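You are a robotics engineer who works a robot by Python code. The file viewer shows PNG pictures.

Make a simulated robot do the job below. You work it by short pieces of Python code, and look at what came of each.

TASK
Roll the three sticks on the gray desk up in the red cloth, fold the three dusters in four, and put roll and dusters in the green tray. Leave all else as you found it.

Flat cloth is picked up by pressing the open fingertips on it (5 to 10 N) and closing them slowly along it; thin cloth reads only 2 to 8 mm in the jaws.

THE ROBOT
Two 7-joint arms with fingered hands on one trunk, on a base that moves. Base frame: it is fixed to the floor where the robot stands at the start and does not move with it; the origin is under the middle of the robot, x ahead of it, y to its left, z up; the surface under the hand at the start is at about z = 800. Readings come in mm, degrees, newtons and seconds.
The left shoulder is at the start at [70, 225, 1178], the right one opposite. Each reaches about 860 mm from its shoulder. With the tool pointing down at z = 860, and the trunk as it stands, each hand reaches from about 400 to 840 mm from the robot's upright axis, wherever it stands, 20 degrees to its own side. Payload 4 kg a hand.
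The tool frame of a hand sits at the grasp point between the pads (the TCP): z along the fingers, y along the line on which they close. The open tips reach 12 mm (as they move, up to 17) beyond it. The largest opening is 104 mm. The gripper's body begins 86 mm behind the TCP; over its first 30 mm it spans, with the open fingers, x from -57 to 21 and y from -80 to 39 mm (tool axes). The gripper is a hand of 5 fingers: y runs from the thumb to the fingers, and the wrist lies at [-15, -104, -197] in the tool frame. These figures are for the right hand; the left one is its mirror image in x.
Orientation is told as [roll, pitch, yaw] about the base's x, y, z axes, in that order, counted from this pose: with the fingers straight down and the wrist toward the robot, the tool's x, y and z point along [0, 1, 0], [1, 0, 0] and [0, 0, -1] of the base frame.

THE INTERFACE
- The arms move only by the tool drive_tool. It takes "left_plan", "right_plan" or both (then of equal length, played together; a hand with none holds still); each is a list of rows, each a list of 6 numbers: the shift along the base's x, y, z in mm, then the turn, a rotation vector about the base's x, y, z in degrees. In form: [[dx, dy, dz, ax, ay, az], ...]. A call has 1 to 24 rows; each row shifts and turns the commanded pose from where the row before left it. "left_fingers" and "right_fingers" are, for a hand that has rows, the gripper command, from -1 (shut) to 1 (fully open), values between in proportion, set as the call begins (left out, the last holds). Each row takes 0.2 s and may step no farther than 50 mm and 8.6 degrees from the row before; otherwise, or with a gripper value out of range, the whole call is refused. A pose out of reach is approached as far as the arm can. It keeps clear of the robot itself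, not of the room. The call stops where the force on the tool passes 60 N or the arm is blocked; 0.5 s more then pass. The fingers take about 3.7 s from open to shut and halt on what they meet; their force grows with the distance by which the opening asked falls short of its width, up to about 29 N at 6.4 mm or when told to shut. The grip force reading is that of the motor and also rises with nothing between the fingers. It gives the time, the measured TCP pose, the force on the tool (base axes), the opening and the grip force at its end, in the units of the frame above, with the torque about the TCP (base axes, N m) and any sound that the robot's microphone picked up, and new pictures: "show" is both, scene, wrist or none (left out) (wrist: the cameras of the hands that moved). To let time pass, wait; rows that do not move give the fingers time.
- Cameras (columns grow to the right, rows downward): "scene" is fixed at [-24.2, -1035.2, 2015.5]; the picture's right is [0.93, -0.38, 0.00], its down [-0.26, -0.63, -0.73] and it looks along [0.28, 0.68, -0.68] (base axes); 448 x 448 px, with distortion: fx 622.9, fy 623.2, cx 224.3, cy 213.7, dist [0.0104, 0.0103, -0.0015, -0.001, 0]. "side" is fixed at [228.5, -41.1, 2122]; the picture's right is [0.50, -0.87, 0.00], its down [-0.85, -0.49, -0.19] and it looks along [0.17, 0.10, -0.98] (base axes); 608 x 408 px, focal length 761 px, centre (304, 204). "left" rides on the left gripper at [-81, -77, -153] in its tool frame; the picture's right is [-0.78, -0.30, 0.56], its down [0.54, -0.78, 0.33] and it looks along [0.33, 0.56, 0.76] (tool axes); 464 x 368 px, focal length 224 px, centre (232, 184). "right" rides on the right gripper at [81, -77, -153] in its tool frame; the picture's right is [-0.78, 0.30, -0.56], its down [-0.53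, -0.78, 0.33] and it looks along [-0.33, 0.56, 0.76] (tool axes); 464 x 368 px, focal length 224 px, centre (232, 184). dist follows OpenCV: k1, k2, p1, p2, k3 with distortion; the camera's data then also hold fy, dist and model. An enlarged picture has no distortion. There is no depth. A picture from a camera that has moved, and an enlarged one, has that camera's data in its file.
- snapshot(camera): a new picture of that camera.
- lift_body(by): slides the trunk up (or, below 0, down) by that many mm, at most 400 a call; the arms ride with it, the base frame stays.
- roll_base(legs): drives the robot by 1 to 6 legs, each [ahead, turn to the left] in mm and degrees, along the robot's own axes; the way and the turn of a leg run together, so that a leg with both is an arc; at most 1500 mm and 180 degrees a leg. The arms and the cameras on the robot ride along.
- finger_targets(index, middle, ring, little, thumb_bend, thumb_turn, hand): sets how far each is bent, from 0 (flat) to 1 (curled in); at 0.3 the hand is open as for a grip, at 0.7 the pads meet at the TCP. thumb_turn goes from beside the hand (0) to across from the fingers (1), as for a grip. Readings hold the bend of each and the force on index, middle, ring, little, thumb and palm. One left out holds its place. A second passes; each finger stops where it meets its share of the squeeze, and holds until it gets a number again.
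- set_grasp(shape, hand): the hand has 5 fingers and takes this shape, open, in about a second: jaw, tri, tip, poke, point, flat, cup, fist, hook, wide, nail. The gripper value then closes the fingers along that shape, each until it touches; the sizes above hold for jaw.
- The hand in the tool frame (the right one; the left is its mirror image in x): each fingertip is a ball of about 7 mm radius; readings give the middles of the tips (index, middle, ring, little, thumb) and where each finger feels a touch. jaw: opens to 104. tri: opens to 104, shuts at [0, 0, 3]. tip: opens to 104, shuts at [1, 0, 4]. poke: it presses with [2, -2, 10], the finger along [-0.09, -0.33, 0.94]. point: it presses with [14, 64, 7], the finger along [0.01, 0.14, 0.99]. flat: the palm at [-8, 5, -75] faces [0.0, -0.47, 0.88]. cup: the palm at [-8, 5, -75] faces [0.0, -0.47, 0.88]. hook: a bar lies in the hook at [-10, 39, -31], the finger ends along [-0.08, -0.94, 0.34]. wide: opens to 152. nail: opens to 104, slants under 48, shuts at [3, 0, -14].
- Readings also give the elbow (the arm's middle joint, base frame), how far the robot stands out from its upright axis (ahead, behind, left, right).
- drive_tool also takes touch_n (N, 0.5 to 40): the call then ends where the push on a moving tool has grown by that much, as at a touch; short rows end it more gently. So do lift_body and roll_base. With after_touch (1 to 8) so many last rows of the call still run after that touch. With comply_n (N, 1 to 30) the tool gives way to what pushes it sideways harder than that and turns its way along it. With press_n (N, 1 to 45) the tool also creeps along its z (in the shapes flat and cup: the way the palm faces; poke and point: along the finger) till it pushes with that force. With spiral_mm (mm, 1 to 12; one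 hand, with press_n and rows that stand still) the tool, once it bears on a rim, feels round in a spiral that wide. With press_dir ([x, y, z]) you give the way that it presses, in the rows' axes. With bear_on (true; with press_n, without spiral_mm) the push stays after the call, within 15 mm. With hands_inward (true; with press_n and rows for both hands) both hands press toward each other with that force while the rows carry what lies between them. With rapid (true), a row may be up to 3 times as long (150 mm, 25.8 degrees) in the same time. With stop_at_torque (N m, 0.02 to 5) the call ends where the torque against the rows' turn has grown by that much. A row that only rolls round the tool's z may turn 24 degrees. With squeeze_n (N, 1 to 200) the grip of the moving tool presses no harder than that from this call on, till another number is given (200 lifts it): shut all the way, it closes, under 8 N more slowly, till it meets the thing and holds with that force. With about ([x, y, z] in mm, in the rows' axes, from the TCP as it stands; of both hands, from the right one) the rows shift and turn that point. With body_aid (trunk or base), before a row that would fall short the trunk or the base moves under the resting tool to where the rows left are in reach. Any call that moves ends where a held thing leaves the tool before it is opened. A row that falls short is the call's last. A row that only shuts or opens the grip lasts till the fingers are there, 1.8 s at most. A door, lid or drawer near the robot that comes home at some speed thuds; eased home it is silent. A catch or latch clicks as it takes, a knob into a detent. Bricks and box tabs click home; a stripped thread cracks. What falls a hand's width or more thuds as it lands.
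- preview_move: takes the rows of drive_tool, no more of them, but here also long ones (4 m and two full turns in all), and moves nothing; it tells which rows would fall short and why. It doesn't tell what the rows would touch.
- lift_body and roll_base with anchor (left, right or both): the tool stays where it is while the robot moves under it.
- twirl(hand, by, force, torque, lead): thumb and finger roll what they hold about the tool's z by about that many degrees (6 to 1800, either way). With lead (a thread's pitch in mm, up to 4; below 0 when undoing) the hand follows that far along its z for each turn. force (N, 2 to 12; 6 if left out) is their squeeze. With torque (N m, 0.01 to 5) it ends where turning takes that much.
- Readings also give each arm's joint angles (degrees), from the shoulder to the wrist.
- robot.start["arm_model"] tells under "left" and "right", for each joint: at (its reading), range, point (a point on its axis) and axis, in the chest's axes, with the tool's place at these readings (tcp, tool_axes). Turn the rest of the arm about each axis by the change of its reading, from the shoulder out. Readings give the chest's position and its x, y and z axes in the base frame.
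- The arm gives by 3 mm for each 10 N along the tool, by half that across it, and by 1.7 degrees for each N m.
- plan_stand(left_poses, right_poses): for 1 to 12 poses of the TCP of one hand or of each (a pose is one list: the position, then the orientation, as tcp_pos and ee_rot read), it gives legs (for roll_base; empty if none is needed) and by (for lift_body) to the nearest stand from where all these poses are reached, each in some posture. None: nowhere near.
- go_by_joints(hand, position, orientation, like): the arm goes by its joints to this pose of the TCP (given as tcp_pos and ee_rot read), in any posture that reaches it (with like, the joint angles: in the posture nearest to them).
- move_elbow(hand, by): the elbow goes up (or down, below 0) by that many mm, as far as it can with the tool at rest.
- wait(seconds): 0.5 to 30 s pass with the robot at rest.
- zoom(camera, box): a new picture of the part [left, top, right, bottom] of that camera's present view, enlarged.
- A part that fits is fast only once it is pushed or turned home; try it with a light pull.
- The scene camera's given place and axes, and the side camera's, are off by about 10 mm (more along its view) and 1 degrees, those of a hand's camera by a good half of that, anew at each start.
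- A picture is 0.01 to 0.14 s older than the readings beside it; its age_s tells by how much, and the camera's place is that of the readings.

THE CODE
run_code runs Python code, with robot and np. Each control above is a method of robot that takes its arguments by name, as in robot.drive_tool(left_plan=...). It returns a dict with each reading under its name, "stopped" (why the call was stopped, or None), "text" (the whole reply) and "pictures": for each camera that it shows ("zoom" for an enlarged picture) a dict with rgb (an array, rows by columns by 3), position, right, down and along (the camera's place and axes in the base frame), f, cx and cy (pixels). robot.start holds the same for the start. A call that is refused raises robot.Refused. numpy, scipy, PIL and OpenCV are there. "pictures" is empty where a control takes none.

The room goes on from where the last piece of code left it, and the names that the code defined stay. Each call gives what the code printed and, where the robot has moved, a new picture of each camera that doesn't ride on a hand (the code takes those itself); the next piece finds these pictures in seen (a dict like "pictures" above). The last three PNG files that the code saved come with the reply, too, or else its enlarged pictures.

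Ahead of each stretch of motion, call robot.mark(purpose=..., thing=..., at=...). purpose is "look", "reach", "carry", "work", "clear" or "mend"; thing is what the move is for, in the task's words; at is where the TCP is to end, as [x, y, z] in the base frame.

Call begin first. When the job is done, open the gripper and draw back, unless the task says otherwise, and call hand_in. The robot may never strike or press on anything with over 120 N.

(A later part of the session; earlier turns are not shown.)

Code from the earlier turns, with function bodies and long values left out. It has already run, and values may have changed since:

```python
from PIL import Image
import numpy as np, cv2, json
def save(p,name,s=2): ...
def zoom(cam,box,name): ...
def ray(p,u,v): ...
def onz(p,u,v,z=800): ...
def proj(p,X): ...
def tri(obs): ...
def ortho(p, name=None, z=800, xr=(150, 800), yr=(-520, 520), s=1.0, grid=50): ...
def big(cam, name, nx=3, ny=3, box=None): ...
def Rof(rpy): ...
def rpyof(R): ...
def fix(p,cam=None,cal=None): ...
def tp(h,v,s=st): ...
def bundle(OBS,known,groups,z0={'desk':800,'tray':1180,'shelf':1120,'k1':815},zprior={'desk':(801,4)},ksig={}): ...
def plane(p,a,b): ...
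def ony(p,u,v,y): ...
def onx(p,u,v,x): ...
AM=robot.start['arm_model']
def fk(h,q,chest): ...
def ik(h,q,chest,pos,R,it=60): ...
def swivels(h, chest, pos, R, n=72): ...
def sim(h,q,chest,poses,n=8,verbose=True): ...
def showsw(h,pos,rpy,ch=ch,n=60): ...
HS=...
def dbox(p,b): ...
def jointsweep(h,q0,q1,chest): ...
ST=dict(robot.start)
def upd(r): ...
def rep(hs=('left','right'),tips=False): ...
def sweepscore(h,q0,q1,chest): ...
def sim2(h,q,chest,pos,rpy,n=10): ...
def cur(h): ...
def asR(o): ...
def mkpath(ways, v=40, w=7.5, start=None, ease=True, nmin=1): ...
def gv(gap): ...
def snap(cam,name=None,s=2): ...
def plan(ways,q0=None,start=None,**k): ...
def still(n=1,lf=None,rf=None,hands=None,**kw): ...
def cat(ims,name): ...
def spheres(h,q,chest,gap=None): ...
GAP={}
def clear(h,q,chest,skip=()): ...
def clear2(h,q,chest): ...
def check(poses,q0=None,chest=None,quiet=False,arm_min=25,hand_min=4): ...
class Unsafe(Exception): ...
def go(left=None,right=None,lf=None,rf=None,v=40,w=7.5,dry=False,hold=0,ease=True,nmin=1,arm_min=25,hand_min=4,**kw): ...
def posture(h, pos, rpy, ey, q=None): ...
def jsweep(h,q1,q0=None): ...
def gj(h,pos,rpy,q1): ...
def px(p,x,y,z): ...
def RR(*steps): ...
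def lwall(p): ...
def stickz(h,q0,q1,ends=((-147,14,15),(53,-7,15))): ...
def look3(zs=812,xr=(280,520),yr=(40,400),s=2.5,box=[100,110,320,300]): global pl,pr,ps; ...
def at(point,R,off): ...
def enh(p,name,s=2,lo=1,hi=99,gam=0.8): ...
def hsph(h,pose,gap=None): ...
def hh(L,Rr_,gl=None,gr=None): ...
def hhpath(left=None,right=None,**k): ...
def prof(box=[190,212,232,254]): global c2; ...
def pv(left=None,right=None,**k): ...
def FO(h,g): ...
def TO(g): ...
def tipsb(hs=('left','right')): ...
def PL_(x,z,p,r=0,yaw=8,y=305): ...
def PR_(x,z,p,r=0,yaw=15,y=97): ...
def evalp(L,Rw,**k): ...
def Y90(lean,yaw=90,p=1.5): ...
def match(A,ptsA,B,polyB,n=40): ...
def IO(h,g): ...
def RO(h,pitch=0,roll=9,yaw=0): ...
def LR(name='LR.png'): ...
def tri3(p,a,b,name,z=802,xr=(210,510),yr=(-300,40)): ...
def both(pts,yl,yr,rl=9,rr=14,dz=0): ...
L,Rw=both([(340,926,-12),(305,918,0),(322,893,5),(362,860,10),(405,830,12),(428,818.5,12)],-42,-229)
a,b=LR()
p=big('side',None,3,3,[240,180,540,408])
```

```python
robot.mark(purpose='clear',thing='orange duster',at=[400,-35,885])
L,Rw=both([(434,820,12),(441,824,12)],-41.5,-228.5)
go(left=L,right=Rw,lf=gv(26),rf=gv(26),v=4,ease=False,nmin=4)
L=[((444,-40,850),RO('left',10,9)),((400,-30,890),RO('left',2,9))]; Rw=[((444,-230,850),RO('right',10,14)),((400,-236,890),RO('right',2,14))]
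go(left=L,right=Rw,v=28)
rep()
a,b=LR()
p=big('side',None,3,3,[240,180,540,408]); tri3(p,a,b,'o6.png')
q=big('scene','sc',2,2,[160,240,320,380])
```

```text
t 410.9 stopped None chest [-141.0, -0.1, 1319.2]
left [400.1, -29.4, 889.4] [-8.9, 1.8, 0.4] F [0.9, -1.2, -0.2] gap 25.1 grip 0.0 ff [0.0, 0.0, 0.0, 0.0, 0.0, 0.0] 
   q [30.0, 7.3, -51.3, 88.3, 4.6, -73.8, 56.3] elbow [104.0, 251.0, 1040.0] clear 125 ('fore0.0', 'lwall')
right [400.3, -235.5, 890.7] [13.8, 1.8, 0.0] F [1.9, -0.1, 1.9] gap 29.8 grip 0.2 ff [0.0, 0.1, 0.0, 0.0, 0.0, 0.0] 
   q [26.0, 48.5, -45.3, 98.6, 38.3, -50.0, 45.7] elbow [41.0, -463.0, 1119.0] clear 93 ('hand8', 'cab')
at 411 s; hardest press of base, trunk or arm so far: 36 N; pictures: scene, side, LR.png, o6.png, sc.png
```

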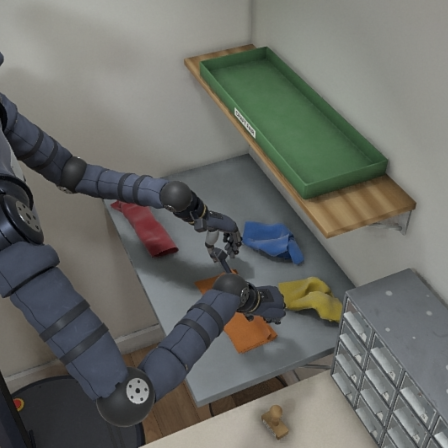

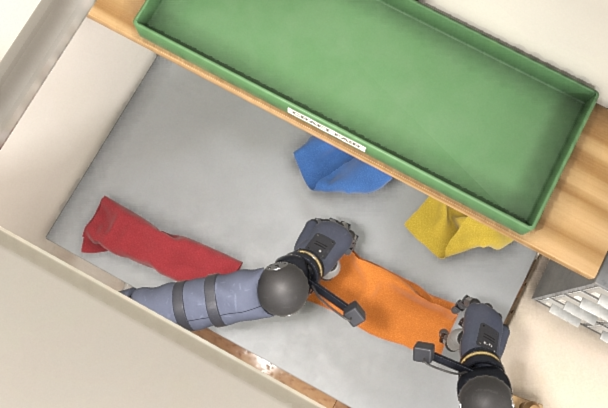

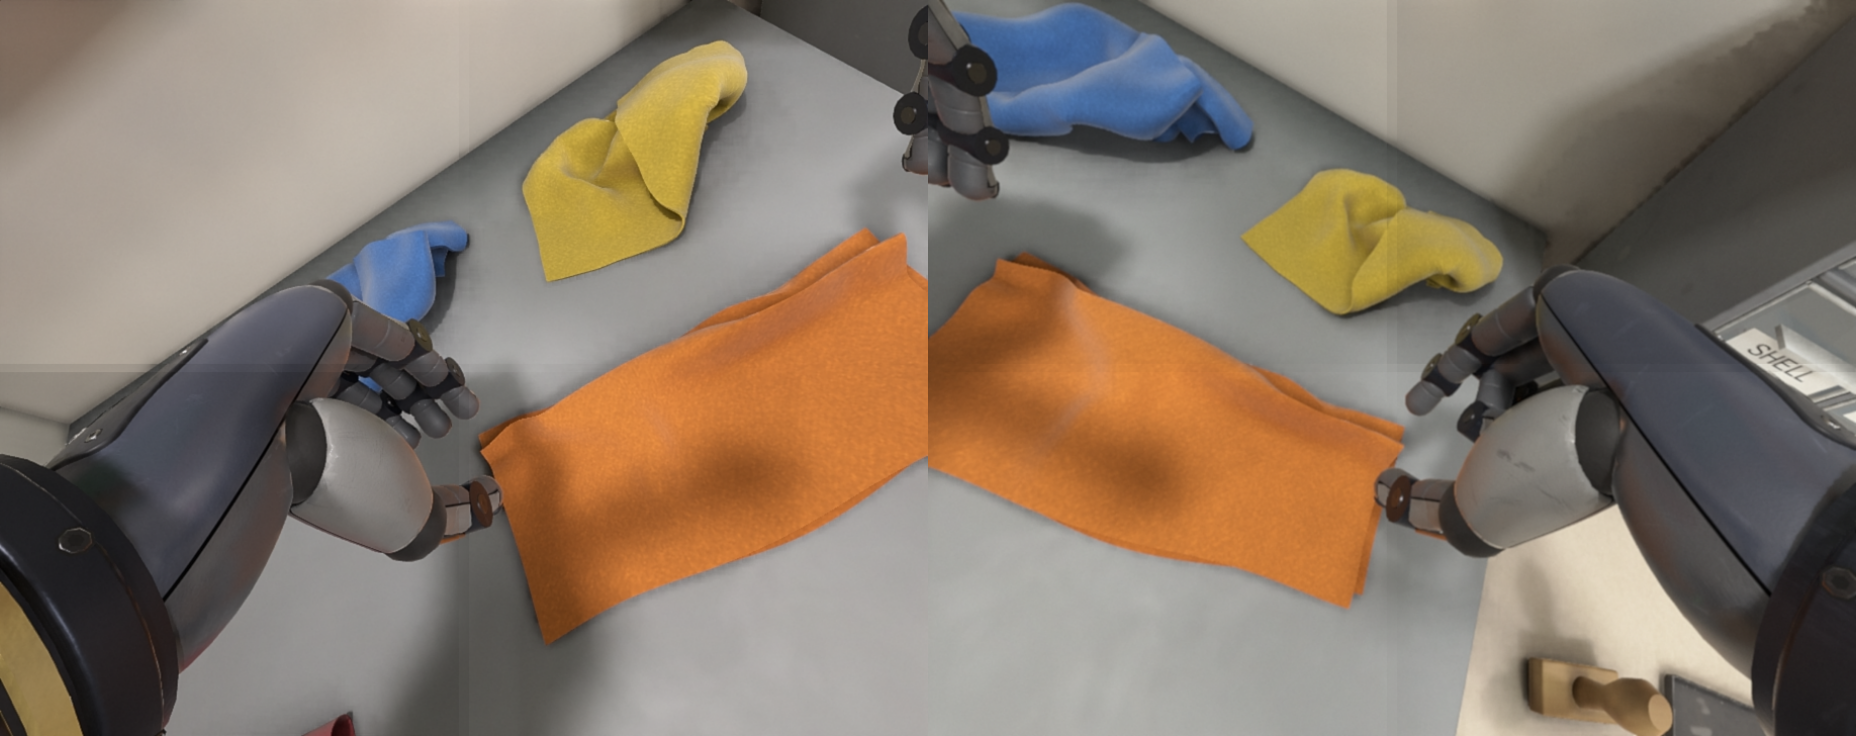

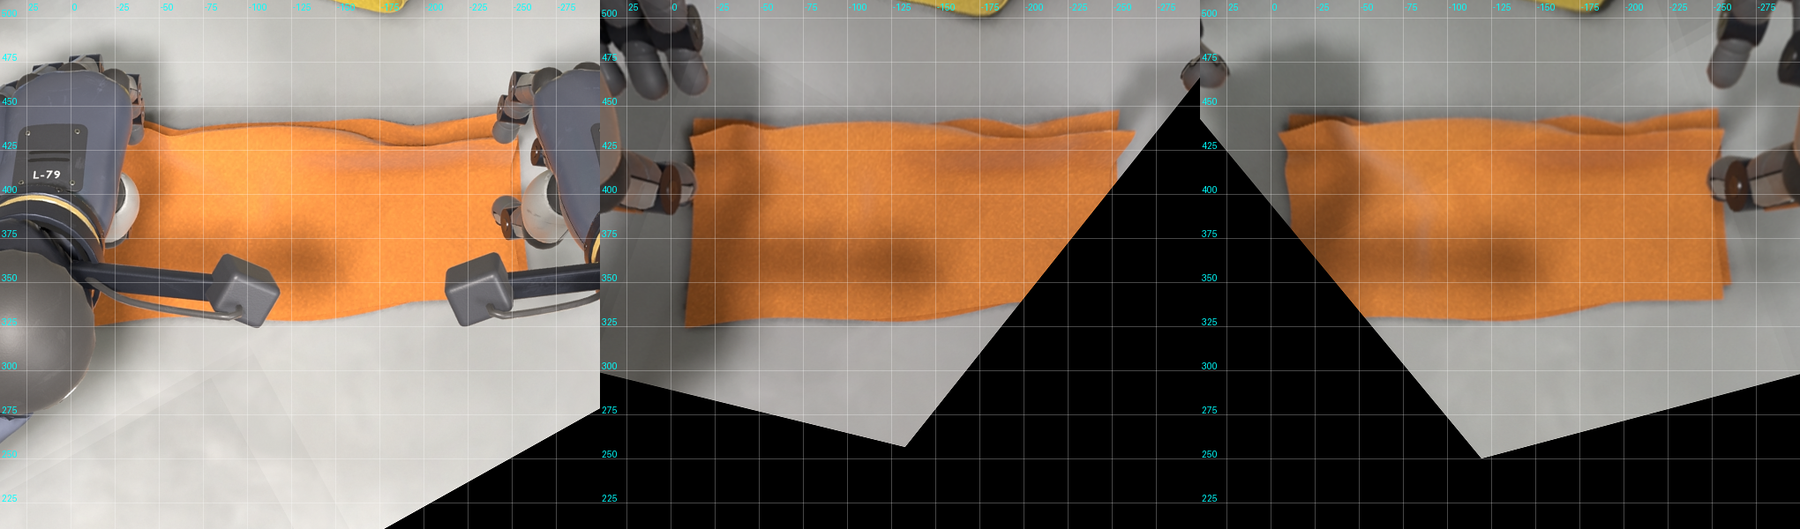

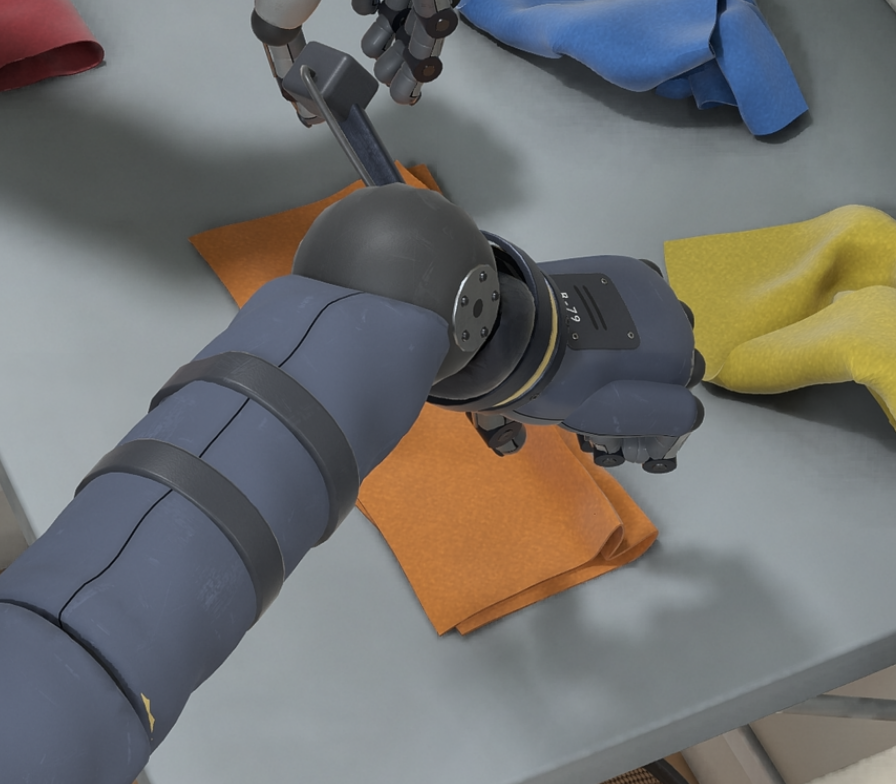

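```python
za=zoom('left',[225,200,345,330],'za'); zb=zoom('right',[0,110,140,240],'zb'); zc=zoom('scene',[185,262,245,312],'zc')
ims=[cv2.resize(np.asarray(z['rgb']),None,fx=1.6*368/z['rgb'].shape[0],fy=1.6*368/z['rgb'].shape[0],interpolation=cv2.INTER_CUBIC) for z in (za,zb,zc)]
h=min(i.shape[0] for i in ims); im=np.hstack([i[:h] for i in ims]); Image.fromarray(im).resize((1800,int(1800*im.shape[0]/im.shape[1]))).save('zz2.png')
print(GAP)
```

```text
za (368, 464, 3) 635.2 82.0 -45.3
zb (368, 464, 3) 635.2 656.7 209.5
zc (448, 448, 3) 4647.8 293.3 -322.7
{'left': None, 'right': None}
at 411 s; hardest press of base, trunk or arm so far: 36 N; pictures: zb.png, zc.png, zz2.png
```

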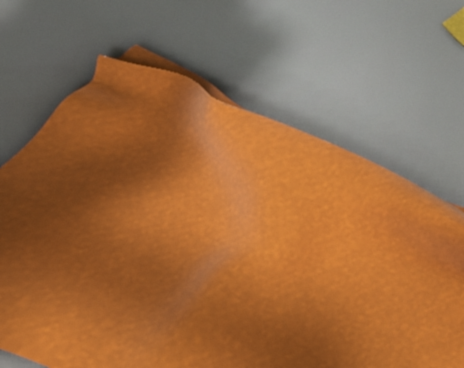

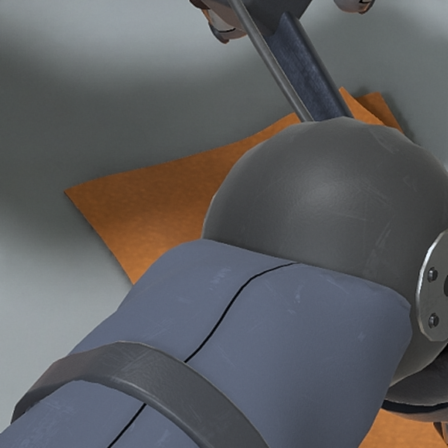

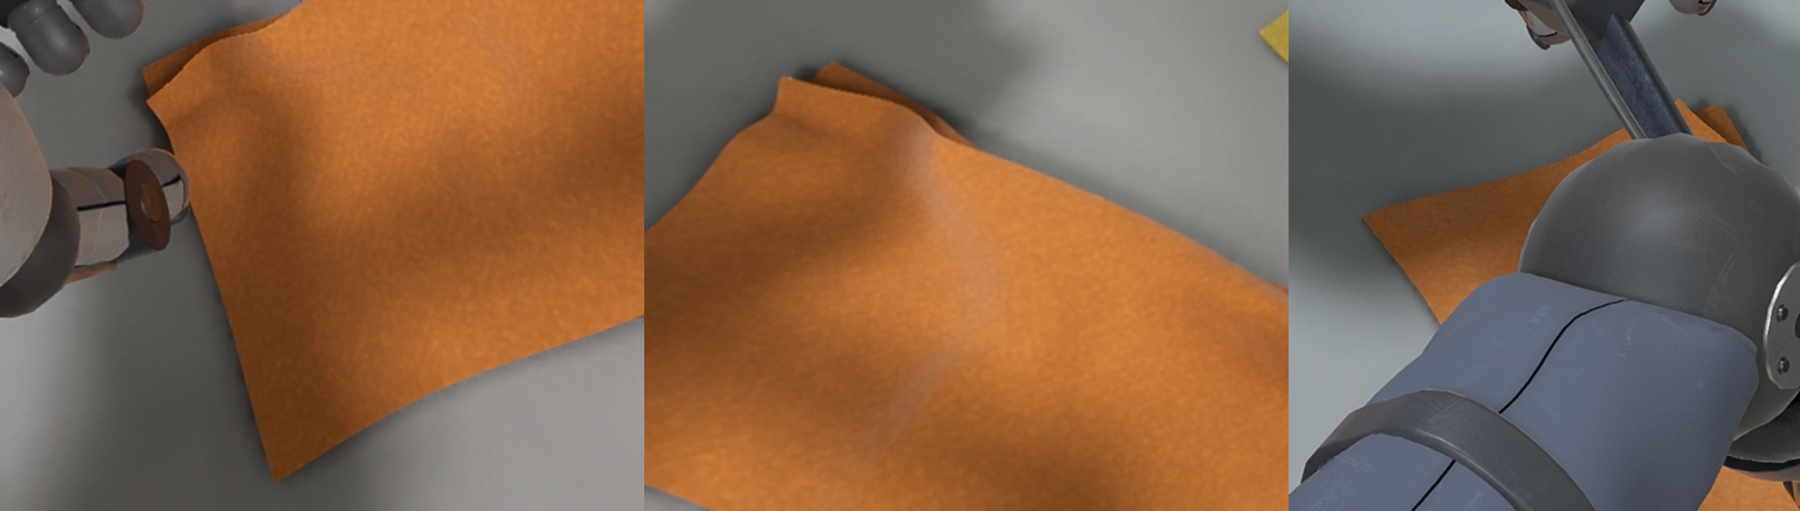

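```python
print(HS)
def face(xn,xf,y,z,near='left',tn=20,tf=15,ln=0,yawL=-90,yawR=90):
    # ln: lean of both hands toward +y (wrist to the left), degrees
    if near=='left':
        L=((xn,y,z),RO('left',-ln,-tn,yawL)); Rr=((xf,y,z),RO('right',ln,tf,yawR))
    else:
        L=((xf,y,z),RO('left',-ln,tf,yawL)); Rr=((xn,y,z),RO('right',ln,-tn,yawR))
    return L,Rr
for near in ('left','right'):
  for tn,tf in ((15,10),(20,12),(25,10),(30,5),(25,15)):
    L,Rr=face(350,420,-134,813,near,tn,tf); print(near,tn,tf,hh(L,Rr,26,26),hh(L,Rr,0,0))
def seq(h,poses,dz=0,q=None,v=30):
    chest=np.array(ST['chest position'])+[0,0,dz]; q=np.array(ST[h+'_joint angles'] if q is None else q,float); rg=np.array(AM[h]['range'])
    p0,R0_,_,_=fk(h,q,chest)
    for P in poses:
        rows,pp=mkpath({h:[P]},start={h:(p0,R0_)},v=v); ca=chd=(1e9,); er=0; mg=1e9
        for p_,R_ in pp[h]:
            q,e=ik(h,q,chest,p_,R_,it=20); a_,b_=clear2(h,q,chest); ca=min(ca,a_); chd=min(chd,b_); er=max(er,e); mg=min(mg,(q-rg[:,0]).min(),(rg[:,1]-q).min())
        print('  ',h,np.round(P[0]),'q',q.round(0),'elb',fk(h,q,chest)[2][3].round(0),'err',round(er,1),'mg',round(mg),'arm',round(ca[0]),ca[1:],'hand',round(chd[0]),chd[1:])
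        p0,R0_=p_,R_
    return q
print(AM['left']['range'],AM['right']['range'])
for near in ('left','right'):
  for dz in (0,-100):
    print(near,dz)
    W=[face(350,420,-134,860,near,25,10),face(350,420,-134,813,near,25,10),face(330,400,-160,930,near,25,10),face(240,310,-322,925,near,25,10),face(240,310,-200,818,near,25,10,10)]
    seq('left',[w[0] for w in W],dz); seq('right',[w[1] for w in W],dz)
```

```text
[([6, 59, 3], 8), ([-11, 59, 4], 8), ([-28, 60, 0], 8), ([-43, 57, -19], 8), ([0, -59, 2], 8), ([-11, 64, -40], 10), ([-43, 50, -50], 10), ([7, 33, -73], 14), ([-40, 30, -80], 16), ([-12, 28, -88], 16), ([0, -39, -46], 13), ([0, -23, -82], 22), ([-15, -20, -115], 35), ([-15, -65, -150], 42), ([-15, -104, -197], 44), ([90, -85, -171], 26)]
left 15 10 (28, 2, 4) (25, 2, 0)
left 20 12 (29, 2, 4) (26, 2, 0)
left 25 10 (30, 2, 4) (27, 2, 0)
left 30 5 (30, 3, 10) (29, 2, 0)
left 25 15 (30, 2, 4) (27, 2, 0)
right 15 10 (28, 4, 2) (25, 0, 2)
right 20 12 (29, 4, 2) (26, 0, 2)
right 25 10 (30, 4, 2) (27, 0, 2)
right 30 5 (30, 10, 3) (29, 0, 2)
right 25 15 (30, 4, 2) (27, 0, 2)
[[-66.0, 170.0], [-23.0, 147.0], [-147.0, 147.0], [2.0, 144.0], [-164.0, 164.0], [-115.0, 115.0], [-172.0, 172.0]] [[-66.0, 170.0], [-23.0, 147.0], [-147.0, 147.0], [2.0, 144.0], [-164.0, 164.0], [-115.0, 115.0], [-172.0, 172.0]]
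left 0
   left [ 350 -134  860] q [ 51.   9. -89.  81.  37. -38. -15.] elb [ 186.  258. 1114.] err 0.0 mg 31 arm 104 ('fore0.0', 'lwall') hand 91 ('hand10', 'desk')
   left [ 350 -134  813] q [ 48.   7. -91.  73.  36. -31. -17.] elb [ 174.  245. 1098.] err 0.0 mg 30 arm 122 ('fore0.0', 'lwall') hand 44 ('hand10', 'desk')
   left [ 330 -160  930] q [ 55.   8. -86.  90.  36. -49. -10.] elb [ 199.  249. 1130.] err 0.0 mg 30 arm 126 ('fore0.0', 'lwall') hand 57 ('hand10', 'desk')
   left [ 240 -322  925] q [ 49. -20. -90.  71.  24. -54.  -0.] elb [ 157.   93. 1119.] err 0.0 mg 3 arm 140 ('fore0.0', 'lwall') hand 156 ('hand10', 'desk')
   left [ 240 -200  818] q [ 37.   5. -91.  83.   8. -32.   6.] elb [ 126.  234. 1054.] err 0.0 mg 6 arm 142 ('fore0.0', 'lwall') hand 41 ('hand10', 'desk')
   right [ 420 -134  860] q [ 53.  21. -61.  47.  95. -74. -76.] elb [ 184. -329. 1137.] err 0.0 mg 41 arm 79 ('fore0.8', 'shelf') hand 74 ('hand14', 'shelf')
   right [ 420 -134  813] q [ 52.  15. -60.  33.  96. -72. -86.] elb [ 190. -294. 1128.] err 0.0 mg 31 arm 87 ('fore0.8', 'shelf') hand 47 ('hand10', 'desk')
   right [ 400 -160  930] q [ 53.  32. -59.  66.  97. -78. -66.] elb [ 166. -387. 1156.] err 0.0 mg 37 arm 63 ('fore0.8', 'shelf') hand 14 ('hand14', 'shelf')
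   right [ 310 -322  925] q [ 41.  57. -53.  80. 106. -79. -78.] elb [  63. -494. 1182.] err 0.0 mg 36 arm 70 ('fore0.8', 'shelf') hand 19 ('hand14', 'shelf')
   right [ 310 -200  818] q [ 40.  40. -64.  78.  85. -67. -61.] elb [ 107. -422. 1122.] err 0.0 mg 37 arm 165 ('fore0.8', 'shelf') hand 58 ('hand10', 'desk')
left -100
   left [ 350 -134  860] q [ 55.  11. -80.  94.  41. -53. -16.] elb [ 199.  270. 1034.] err 0.0 mg 31 arm 99 ('fore0.0', 'lwall') hand 28 ('hand10', 'desk')
   left [ 350 -134  813] q [ 51.  11. -82.  88.  38. -47. -18.] elb [ 187.  266. 1016.] err 0.0 mg 34 arm 108 ('fore0.0', 'lwall') hand 44 ('hand10', 'desk')
   left [ 330 -160  930] q [ 60.   7. -77.  99.  43. -63. -11.] elb [ 217.  247. 1058.] err 0.0 mg 30 arm 112 ('fore0.0', 'lwall') hand 57 ('hand10', 'desk')
   left [ 240 -322  925] q [ 57. -21. -83.  80.  30. -66.   0.] elb [ 184.   89. 1059.] err 0.0 mg 2 arm 143 ('fore0.0', 'lwall') hand 156 ('hand10', 'desk')
   left [ 240 -200  818] q [ 44.   7. -88.  99.  16. -47.   5.] elb [158. 245. 982.] err 0.0 mg 5 arm 129 ('fore0.0', 'desk') hand 41 ('hand10', 'desk')
   right [ 420 -134  860] q [ 57.  28. -58.  63.  96. -81. -63.] elb [ 186. -366. 1066.] err 0.0 mg 34 arm 92 ('fore0.8', 'shelf') hand 29 ('hand10', 'desk')
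   right [ 420 -134  813] q [ 55.  26. -59.  57.  95. -78. -68.] elb [ 183. -352. 1051.] err 0.0 mg 35 arm 101 ('fore0.8', 'shelf') hand 47 ('hand10', 'desk')
   right [ 400 -160  930] q [ 60.  36. -56.  75.  99. -85. -55.] elb [ 174. -405. 1089.] err 0.0 mg 30 arm 68 ('fore0.8', 'shelf') hand 14 ('hand14', 'shelf')
   right [ 310 -322  925] q [ 47.  62. -49.  89. 109. -87. -68.] elb [  60. -510. 1116.] err 0.0 mg 28 arm 74 ('fore0.8', 'shelf') hand 19 ('hand14', 'shelf')
   right [ 310 -200  818] q [ 45.  46. -60.  92.  88. -76. -51.] elb [ 108. -450. 1056.] err 0.0 mg 29 arm 173 ('fore0.8', 'cab') hand 58 ('hand10', 'desk')
right 0
   left [ 420 -134  860] q [ 61. -19. -56.  10.  84. -63. -75.] elb [ 201.  102. 1178.] err 10.9 mg 4 arm 73 ('fore0.8', 'shelf') hand 72 ('hand14', 'shelf')
   left [ 420 -134  813] q [ 58. -18. -78.  10. 106. -56. -78.] elb [ 193.  106. 1160.] err 28.0 mg 4 arm 82 ('fore0.8', 'shelf') hand 58 ('hand10', 'desk')
   left [ 400 -160  930] q [ 68. -10. -85.  35. 107. -60. -55.] elb [ 227.  147. 1198.] err 22.5 mg 4 arm 45 ('fore0.8', 'shelf') hand 14 ('hand14', 'shelf')
   left [ 310 -322  925] q [ 63. -21. -87.  35.  91. -50. -32.] elb [ 198.   87. 1185.] err 83.9 mg 2 arm 51 ('fore0.8', 'shelf') hand 19 ('hand14', 'shelf')
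   left [ 310 -200  818] q [ 47.  -9. -77.  40.  97. -47. -63.] elb [ 170.  154. 1104.] err 70.6 mg 1 arm 117 ('fore0.8', 'shelf') hand 45 ('hand10', 'desk')
   right [ 350 -134  860] q [ 48.  49. -84.  99.  67. -26. -51.] elb [ 101. -462. 1165.] err 0.0 mg 44 arm 212 ('fore0.8', 'shelf') hand 91 ('hand10', 'desk')
   right [ 350 -134  813] q [ 45.  45. -86.  91.  70. -21. -57.] elb [ 104. -446. 1147.] err 0.0 mg 47 arm 188 ('fore0.8', 'desk') hand 44 ('hand10', 'desk')
   right [ 330 -160  930] q [ 52.  59. -82. 112.  69. -31. -48.] elb [  77. -498. 1206.] err 0.0 mg 32 arm 199 ('fore0.8', 'desk') hand 57 ('hand10', 'desk')
   right [ 240 -322  925] q [  42.   87.  -83.  115.  120.  -22. -107.] elb [ -45. -554. 1294.] err 0.0 mg 28 arm 230 ('fore0.8', 'shelf') hand 157 ('hand10', 'desk')
   right [ 240 -200  818] q [ 32.  60. -81. 113.  36. -29. -33.] elb [  26. -502. 1167.] err 0.0 mg 28 arm 216 ('fore0.8', 'desk') hand 55 ('hand10', 'desk')
right -100
   left [ 420 -134  860] q [ 62. -10. -55.  37.  78. -73. -54.] elb [ 218.  152. 1077.] err 0.0 mg 13 arm 85 ('fore0.8', 'shelf') hand 28 ('hand10', 'desk')
   left [ 420 -134  813] q [ 61. -14. -55.  24.  79. -69. -64.] elb [ 211.  127. 1077.] err 0.0 mg 9 arm 94 ('fore0.8', 'shelf') hand 47 ('hand10', 'desk')
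   left [ 400 -160  930] q [ 64.  -9. -56.  49.  77. -77. -42.] elb [ 226.  158. 1090.] err 0.0 mg 10 arm 56 ('fore0.8', 'shelf') hand 14 ('hand14', 'shelf')
   left [ 310 -322  925] q [ 73. -23. -83.  43.  93. -57. -26.] elb [ 213.   78. 1135.] err 30.5 mg 0 arm 62 ('fore0.8', 'shelf') hand 19 ('hand14', 'shelf')
   left [ 310 -200  818] q [ 63.  -0. -92.  63. 106. -41. -43.] elb [ 223.  203. 1069.] err 19.6 mg 0 arm 116 ('fore0.8', 'shelf') hand 45 ('hand10', 'desk')
   right [ 350 -134  860] q [ 49.  54. -71. 112.  68. -41. -46.] elb [  91. -481. 1086.] err 0.0 mg 32 arm 146 ('fore0.8', 'desk') hand 29 ('hand10', 'desk')
   right [ 350 -134  813] q [ 45.  52. -74. 106.  67. -36. -49.] elb [  88. -472. 1068.] err 0.0 mg 34 arm 168 ('fore0.8', 'desk') hand 44 ('hand10', 'desk')
   right [ 330 -160  930] q [ 54.  62. -68. 121.  76. -46. -45.] elb [  69. -509. 1125.] err 0.0 mg 23 arm 179 ('fore0.8', 'desk') hand 57 ('hand10', 'desk')
   right [ 240 -322  925] q [ 44.  97. -70. 125. 118. -33. -95.] elb [ -81. -555. 1239.] err 0.0 mg 18 arm 235 ('fore0.8', 'shelf') hand 157 ('hand10', 'desk')
   right [ 240 -200  818] q [ 35.  68. -73. 128.  47. -41. -35.] elb [  15. -524. 1108.] err 0.0 mg 15 arm 203 ('fore0.8', 'desk') hand 55 ('hand10', 'desk')
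at 411 s; hardest press of base, trunk or arm so far: 36 N; pictures: none, as the robot has not moved
```

```python
robot.mark(purpose='reach',thing='orange duster: second fold',at=[352,-133,816])
F1=face(352,420,-133,850,'left',18,8); F2=face(352,420,-133,832,'left',18,8)
L=[((362,-70,885),RO('left',0,-8,-50)),F1[0],F2[0]]; Rw=[((418,-200,885),RO('right',0,11,50)),F1[1],F2[1]]
print(evalp(L,Rw)); ok=go(left=L,right=Rw,dry=True)
if ok:
    upd(robot.set_grasp(shape='tip',hand='left'))
    go(left=L,right=Rw,lf=gv(28),rf=gv(28),v=36,w=7.5)
    rep(tips=True); tipsb(['left','right'])
    a,b=LR()
    p=big('side',None,3,3,[240,180,540,408]); tri3(p,a,b,'o6.png')
    q=big('scene','sc',2,2,[150,220,330,380])
```

```text
{'left': (98, 65, 279, 30, np.float64(0.0)), 'right': (89, 67, -320, 42, np.float64(0.0)), 'hh': (19, 8, 11)}
 chk left 15 rows q [ 47.   7. -83.  72.  50. -38. -30.] elbow [ 173.  243. 1098.] err 0.0 margin 30 arm 98 ('fore0.0', 'lwall') hand 65 ('hand10', 'desk')
 chk right 15 rows q [ 51.  20. -60.  44.  94. -71. -81.] elbow [ 181. -320. 1127.] err 0.0 margin 42 arm 89 ('fore0.8', 'shelf') hand 67 ('hand10', 'desk')
15 rows; every row is in reach
t 416.0 stopped None chest [-141.5, -0.3, 1319.4]
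left [352.7, -133.0, 831.8] [17.7, 0.1, -90.0] F [-0.2, 0.8, -0.6] gap 30.3 grip 0.0 ff [0.1, 0.0, 0.0, 0.1, 0.1, 0.1] 
   q [47.6, 6.5, -83.0, 71.6, 50.5, -38.2, -29.9] elbow [174.0, 242.0, 1099.0] clear 135 ('fore0.0', 'lwall')
   tips [[-0.2, 20.8, 4.4], [9.1, -3.7, -46.8], [25.3, -6.7, -55.2], [36.1, -7.9, -62.2], [-0.3, -22.3, 2.8]] bend [0.59, 0.93, 0.95, 0.96, 0.59, 1.0]
right [420.2, -132.8, 832.0] [8.3, -0.2, 90.1] F [1.2, -0.2, 0.4] gap 29.8 grip 0.0 ff [0.1, 0.1, 0.0, 0.1, 0.0, 0.1] 
   q [50.7, 18.9, -58.8, 42.4, 93.3, -72.1, -81.2] elbow [181.0, -316.0, 1126.0] clear 94 ('hand14', 'cab')
   tips [[0.3, 21.6, 4.1], [-9.0, -2.6, -47.3], [-24.6, -7.0, -54.7], [-37.1, -8.3, -62.6], [0.1, -22.4, 3.4]] bend [0.59, 0.93, 0.95, 0.96, 0.58, 1.0]
left [[353.8, -153.8, 827.5], [347.1, -129.4, 879.2], [360.0, -126.4, 892.1], [368.2, -125.2, 902.0], [353.3, -110.7, 829.1]]
right [[419.3, -111.2, 828.1], [435.9, -135.5, 877.5], [452.5, -139.9, 882.6], [466.0, -141.2, 888.6], [419.6, -155.2, 828.6]]
at 416 s; hardest press of base, trunk or arm so far: 36 N; pictures: scene, side, LR.png, o6.png, sc.png
```

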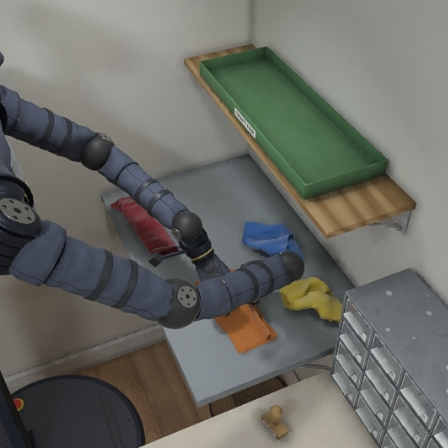

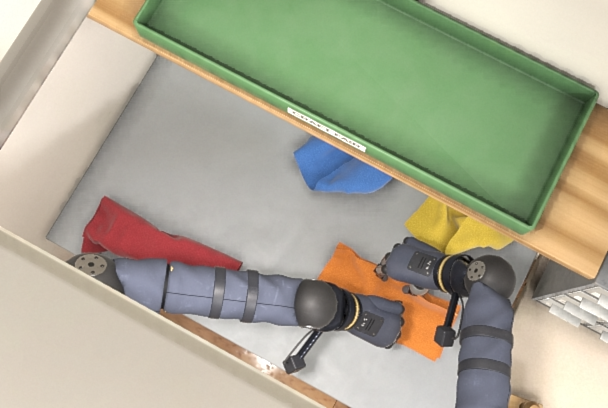

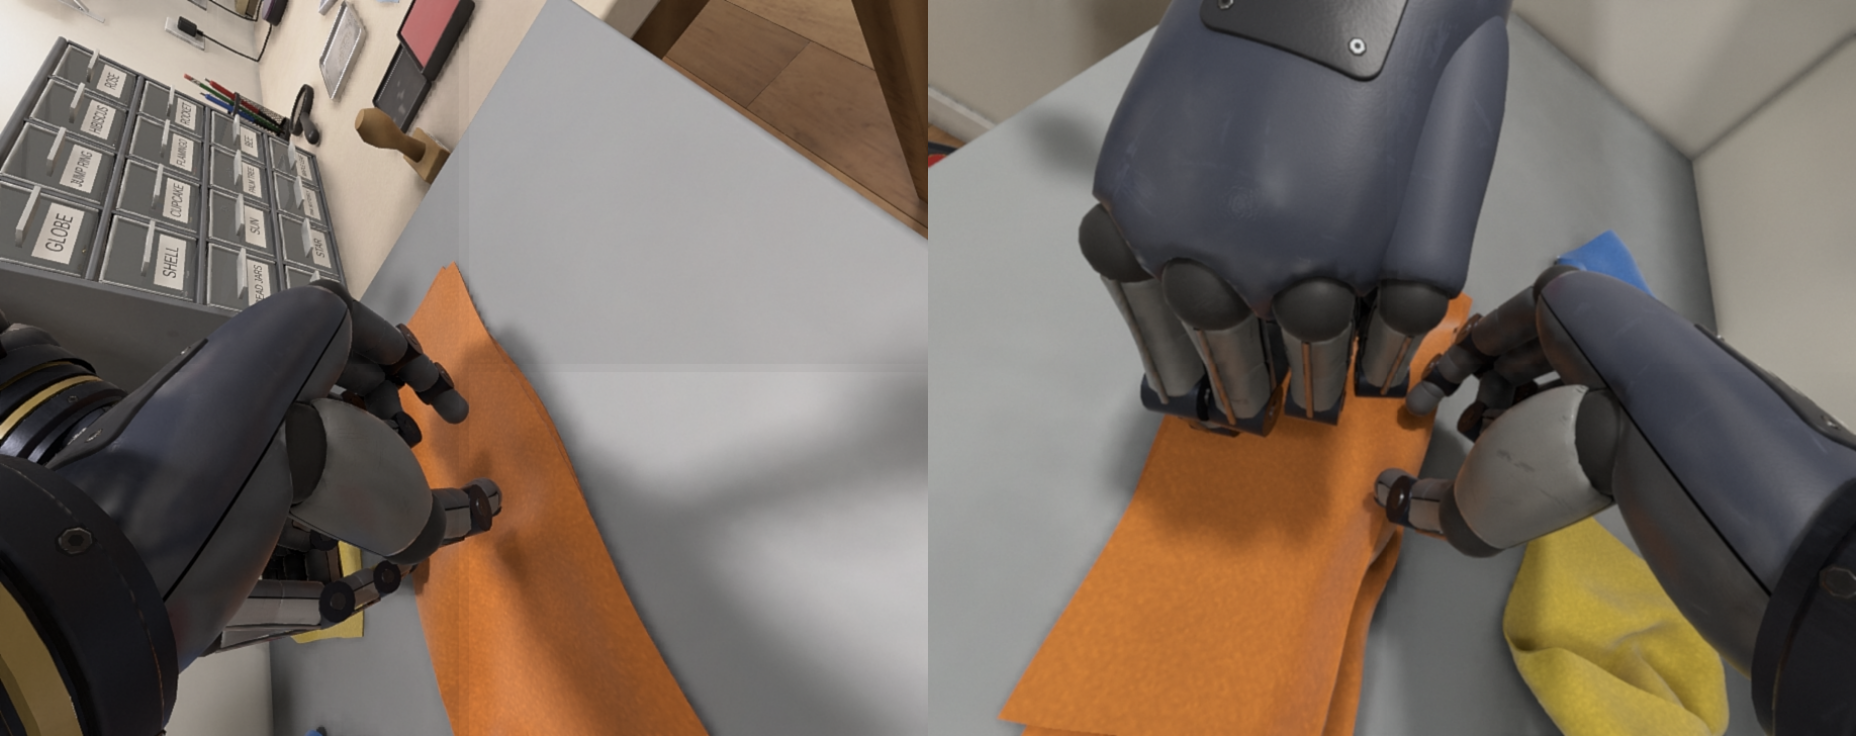

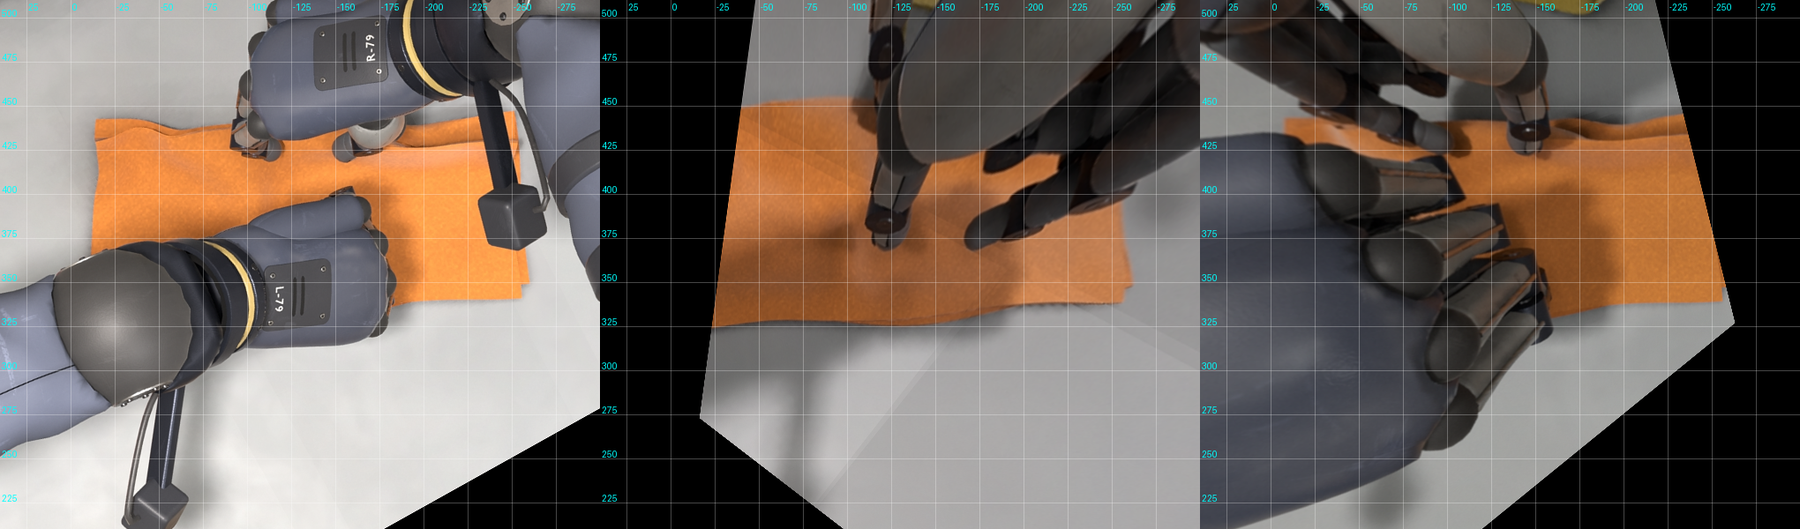

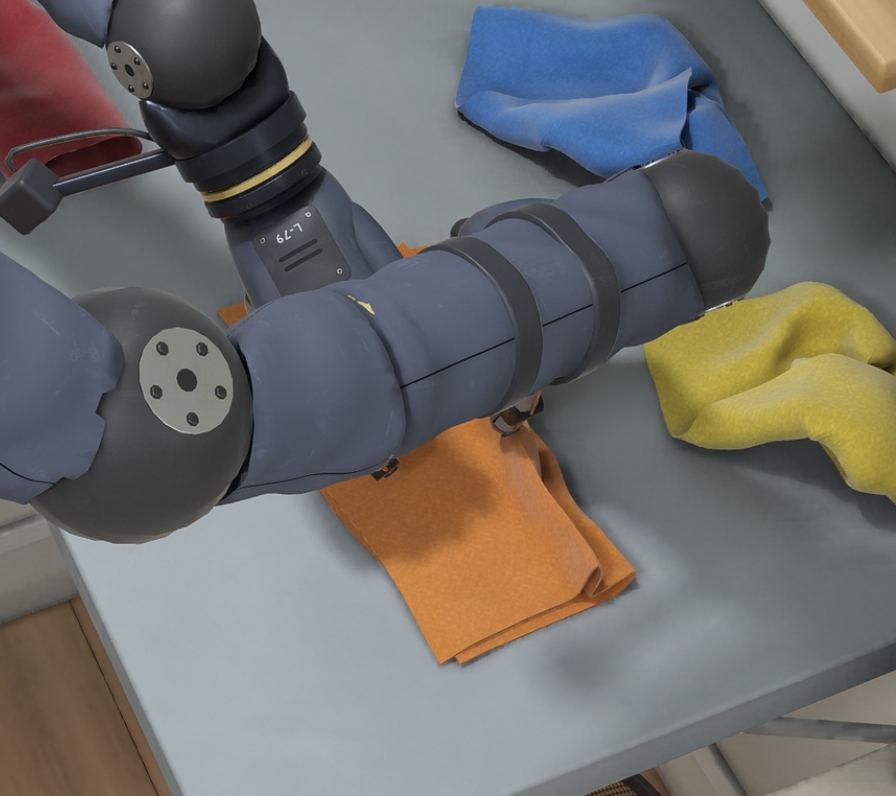

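```python
F=face(348.5,420,-133,818,'left',18,8)
go(left=[F[0]],right=[F[1]],v=10)
still(6,hands=['left','right'],press_n=8,press_dir=[0,0,-1])
rep(); tipsb(['left','right'])
still(6,lf=-1,rf=-1,squeeze_n=20,press_n=8,press_dir=[0,0,-1])
rep(tips=True); tipsb(['left','right'])
a,b=LR()
za=zoom('left',[205,170,325,290],'za')
```

```text
{'left_mean force': [0.41, 0.54, 4.58], 'left_touch': [None, None, None, None, [-1.7, -14.7, 11.3]], 'right_mean force': [0.7, -0.32, 5.07], 'hardest press of base, trunk or arm so far': '36 N', 'stops so far': 1}
t 418.6 stopped None chest [-143.6, 0.6, 1319.4]
left [348.2, -133.9, 811.2] [18.5, -0.5, -90.0] F [0.4, 0.9, 8.3] gap 19.8 grip 1.3 ff [0.0, 0.0, 0.0, 0.0, 0.5, 0.0] 
   q [45.6, 5.6, -83.6, 68.5, 49.5, -34.8, -31.3] elbow [166.0, 237.0, 1090.0] clear 139 ('fore0.0', 'lwall')
right [420.5, -132.9, 813.2] [7.6, 0.1, 90.1] F [-0.1, -0.8, 7.9] gap 25.1 grip 0.1 ff [0.1, 0.0, 0.1, 0.0, 0.0, 0.0] 
   q [50.5, 16.3, -58.4, 36.5, 93.0, -70.8, -85.4] elbow [183.0, -301.0, 1123.0] clear 96 ('hand14', 'cab')
left [[347.7, -142.8, 808.9], [338.3, -129.8, 864.9], [352.2, -126.7, 878.2], [361.0, -126.9, 887.0], [349.6, -123.3, 810.8]]
right [[420.0, -112.8, 809.3], [435.7, -135.4, 858.9], [452.1, -139.8, 864.2], [465.6, -141.0, 870.4], [418.8, -153.6, 809.9]]
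{'left_mean force': [0.82, 1.19, 7.93], 'right_mean force': [1.25, -0.54, 7.7], 'hardest press of base, trunk or arm so far': '36 N', 'stops so far': 1}
t 421.8 stopped None chest [-143.6, 0.6, 1319.4]
left [347.6, -133.8, 812.3] [18.4, -0.5, -90.0] F [0.6, 0.8, 7.1] gap 8.1 grip 19.5 ff [0.0, 0.0, 0.0, 0.1, 0.0, 0.0] 
   q [45.7, 5.7, -83.6, 68.8, 49.6, -35.0, -31.2] elbow [167.0, 238.0, 1090.0] clear 138 ('fore0.0', 'lwall')
   tips [[-1.1, 8.3, 2.6], [8.9, -3.0, -58.1], [24.9, -3.5, -65.6], [36.9, -5.7, -70.7], [-0.3, -6.5, 1.3]] bend [0.7, 1.0, 1.0, 1.0, 0.68, 1.0]
right [420.1, -132.5, 812.3] [7.6, 0.1, 90.0] F [1.5, -0.5, 8.3] gap 0.0 grip 20.0 ff [0.1, 0.0, 0.0, 0.1, 0.0, 0.0] 
   q [50.3, 16.3, -58.3, 36.5, 92.9, -70.7, -85.3] elbow [182.0, -301.0, 1122.0] clear 96 ('hand14', 'cab')
   tips [[3.1, 0.2, 2.6], [-9.1, -2.1, -59.3], [-25.4, -5.5, -65.2], [-37.6, -5.9, -69.9], [-0.3, -13.1, 2.7]] bend [0.71, 1.0, 1.0, 1.0, 0.65, 1.0]
left [[347.4, -142.1, 809.6], [337.7, -130.3, 870.2], [350.5, -129.7, 882.4], [360.3, -127.4, 891.0], [347.7, -127.3, 810.9]]
right [[416.7, -132.3, 810.1], [437.0, -134.5, 869.9], [453.9, -137.9, 873.6], [466.6, -138.3, 876.6], [420.0, -145.6, 809.6]]
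za (368, 464, 3) 688.1 130.8 42.9
at 422 s; hardest press of base, trunk or arm so far: 36 N; pictures: scene, side, LR.png, za.png
```

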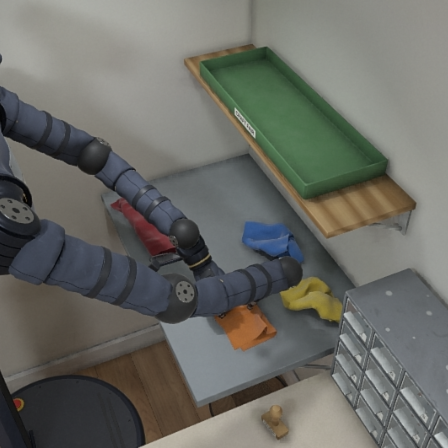

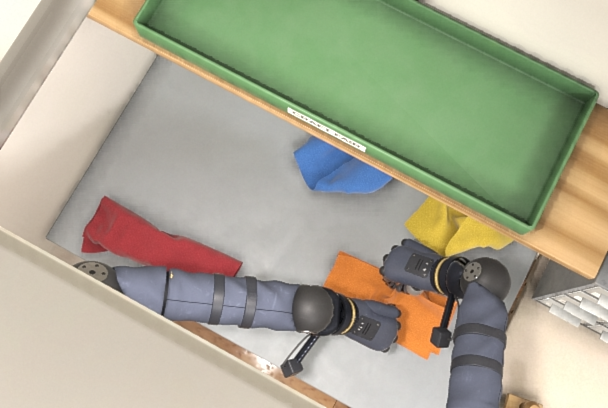

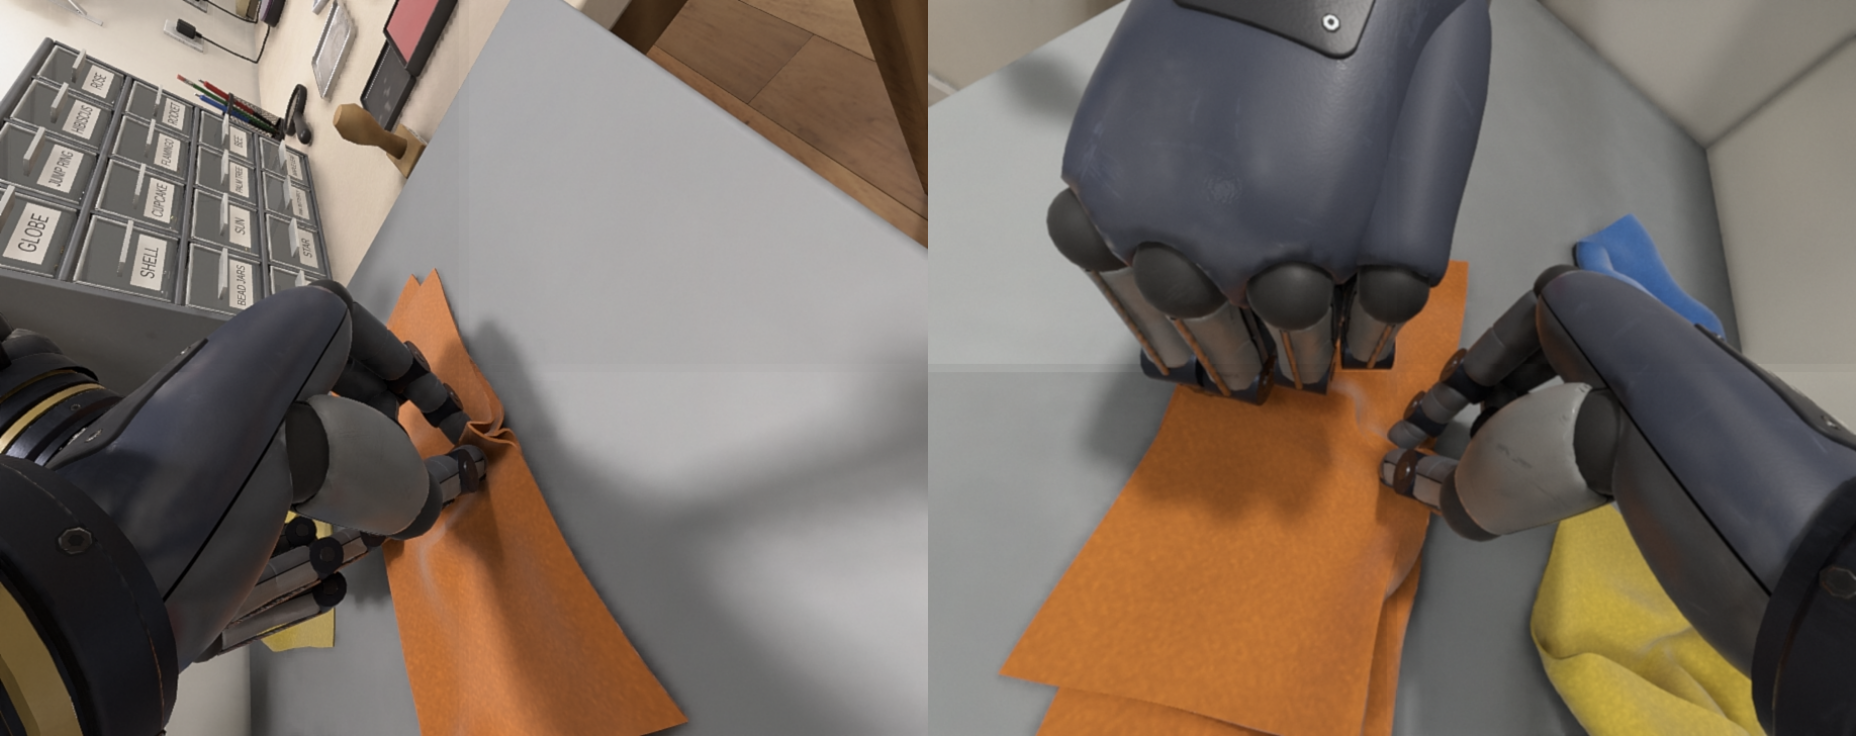

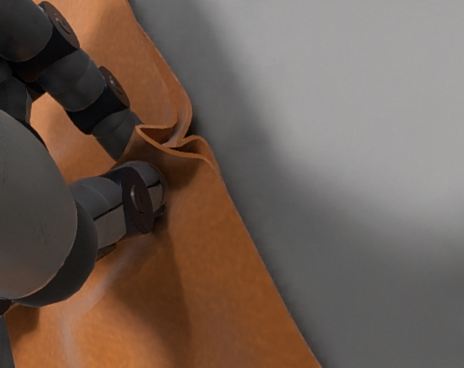

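```python
robot.mark(purpose='work',thing='orange duster: second fold',at=[275,-150,935])
W=[face(348,420,-135,835,'left',18,8),face(335,407,-137,880,'left',18,8)]
go(left=[w[0] for w in W],right=[w[1] for w in W],v=16)
rep(tips=True)
a,b=LR()
za=zoom('left',[185,150,365,330],'za')
q=big('scene','sc',2,2,[150,220,330,380])
```

```text
t 423.5 stopped None chest [-141.0, -0.1, 1319.3]
left [336.1, -136.2, 874.2] [17.6, 0.4, -90.0] F [0.4, 0.0, -2.1] gap 4.8 grip 9.2 ff [0.0, 0.0, 0.0, 0.0, 0.1, 0.0] 
   q [48.7, 8.6, -81.2, 81.7, 46.2, -45.6, -23.1] elbow [178.0, 254.0, 1104.0] clear 122 ('fore0.0', 'lwall')
   tips [[-1.1, 8.3, 2.6], [7.7, -1.6, -58.7], [24.9, -3.5, -65.6], [36.9, -5.7, -70.7], [0.4, -7.5, 1.7]] bend [0.7, 1.0, 1.0, 1.0, 0.69, 1.0]
right [406.9, -137.8, 874.9] [8.2, 0.0, 90.1] F [0.8, 0.7, 1.0] gap 0.0 grip 20.1 ff [0.0, 0.1, 0.0, 0.1, 0.0, 0.1] 
   q [49.4, 25.9, -57.2, 58.2, 91.6, -74.2, -71.3] elbow [166.0, -354.0, 1130.0] clear 62 ('hand14', 'shelf')
   tips [[3.1, 0.2, 2.6], [-9.1, -2.1, -59.3], [-25.3, -3.9, -65.1], [-37.6, -5.9, -69.9], [-0.4, -13.1, 2.7]] bend [0.71, 1.0, 1.0, 1.0, 0.65, 1.0]
za (368, 464, 3) 458.7 144.1 69.5
at 424 s; hardest press of base, trunk or arm so far: 36 N; pictures: scene, side, LR.png, za.png, sc.png
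```

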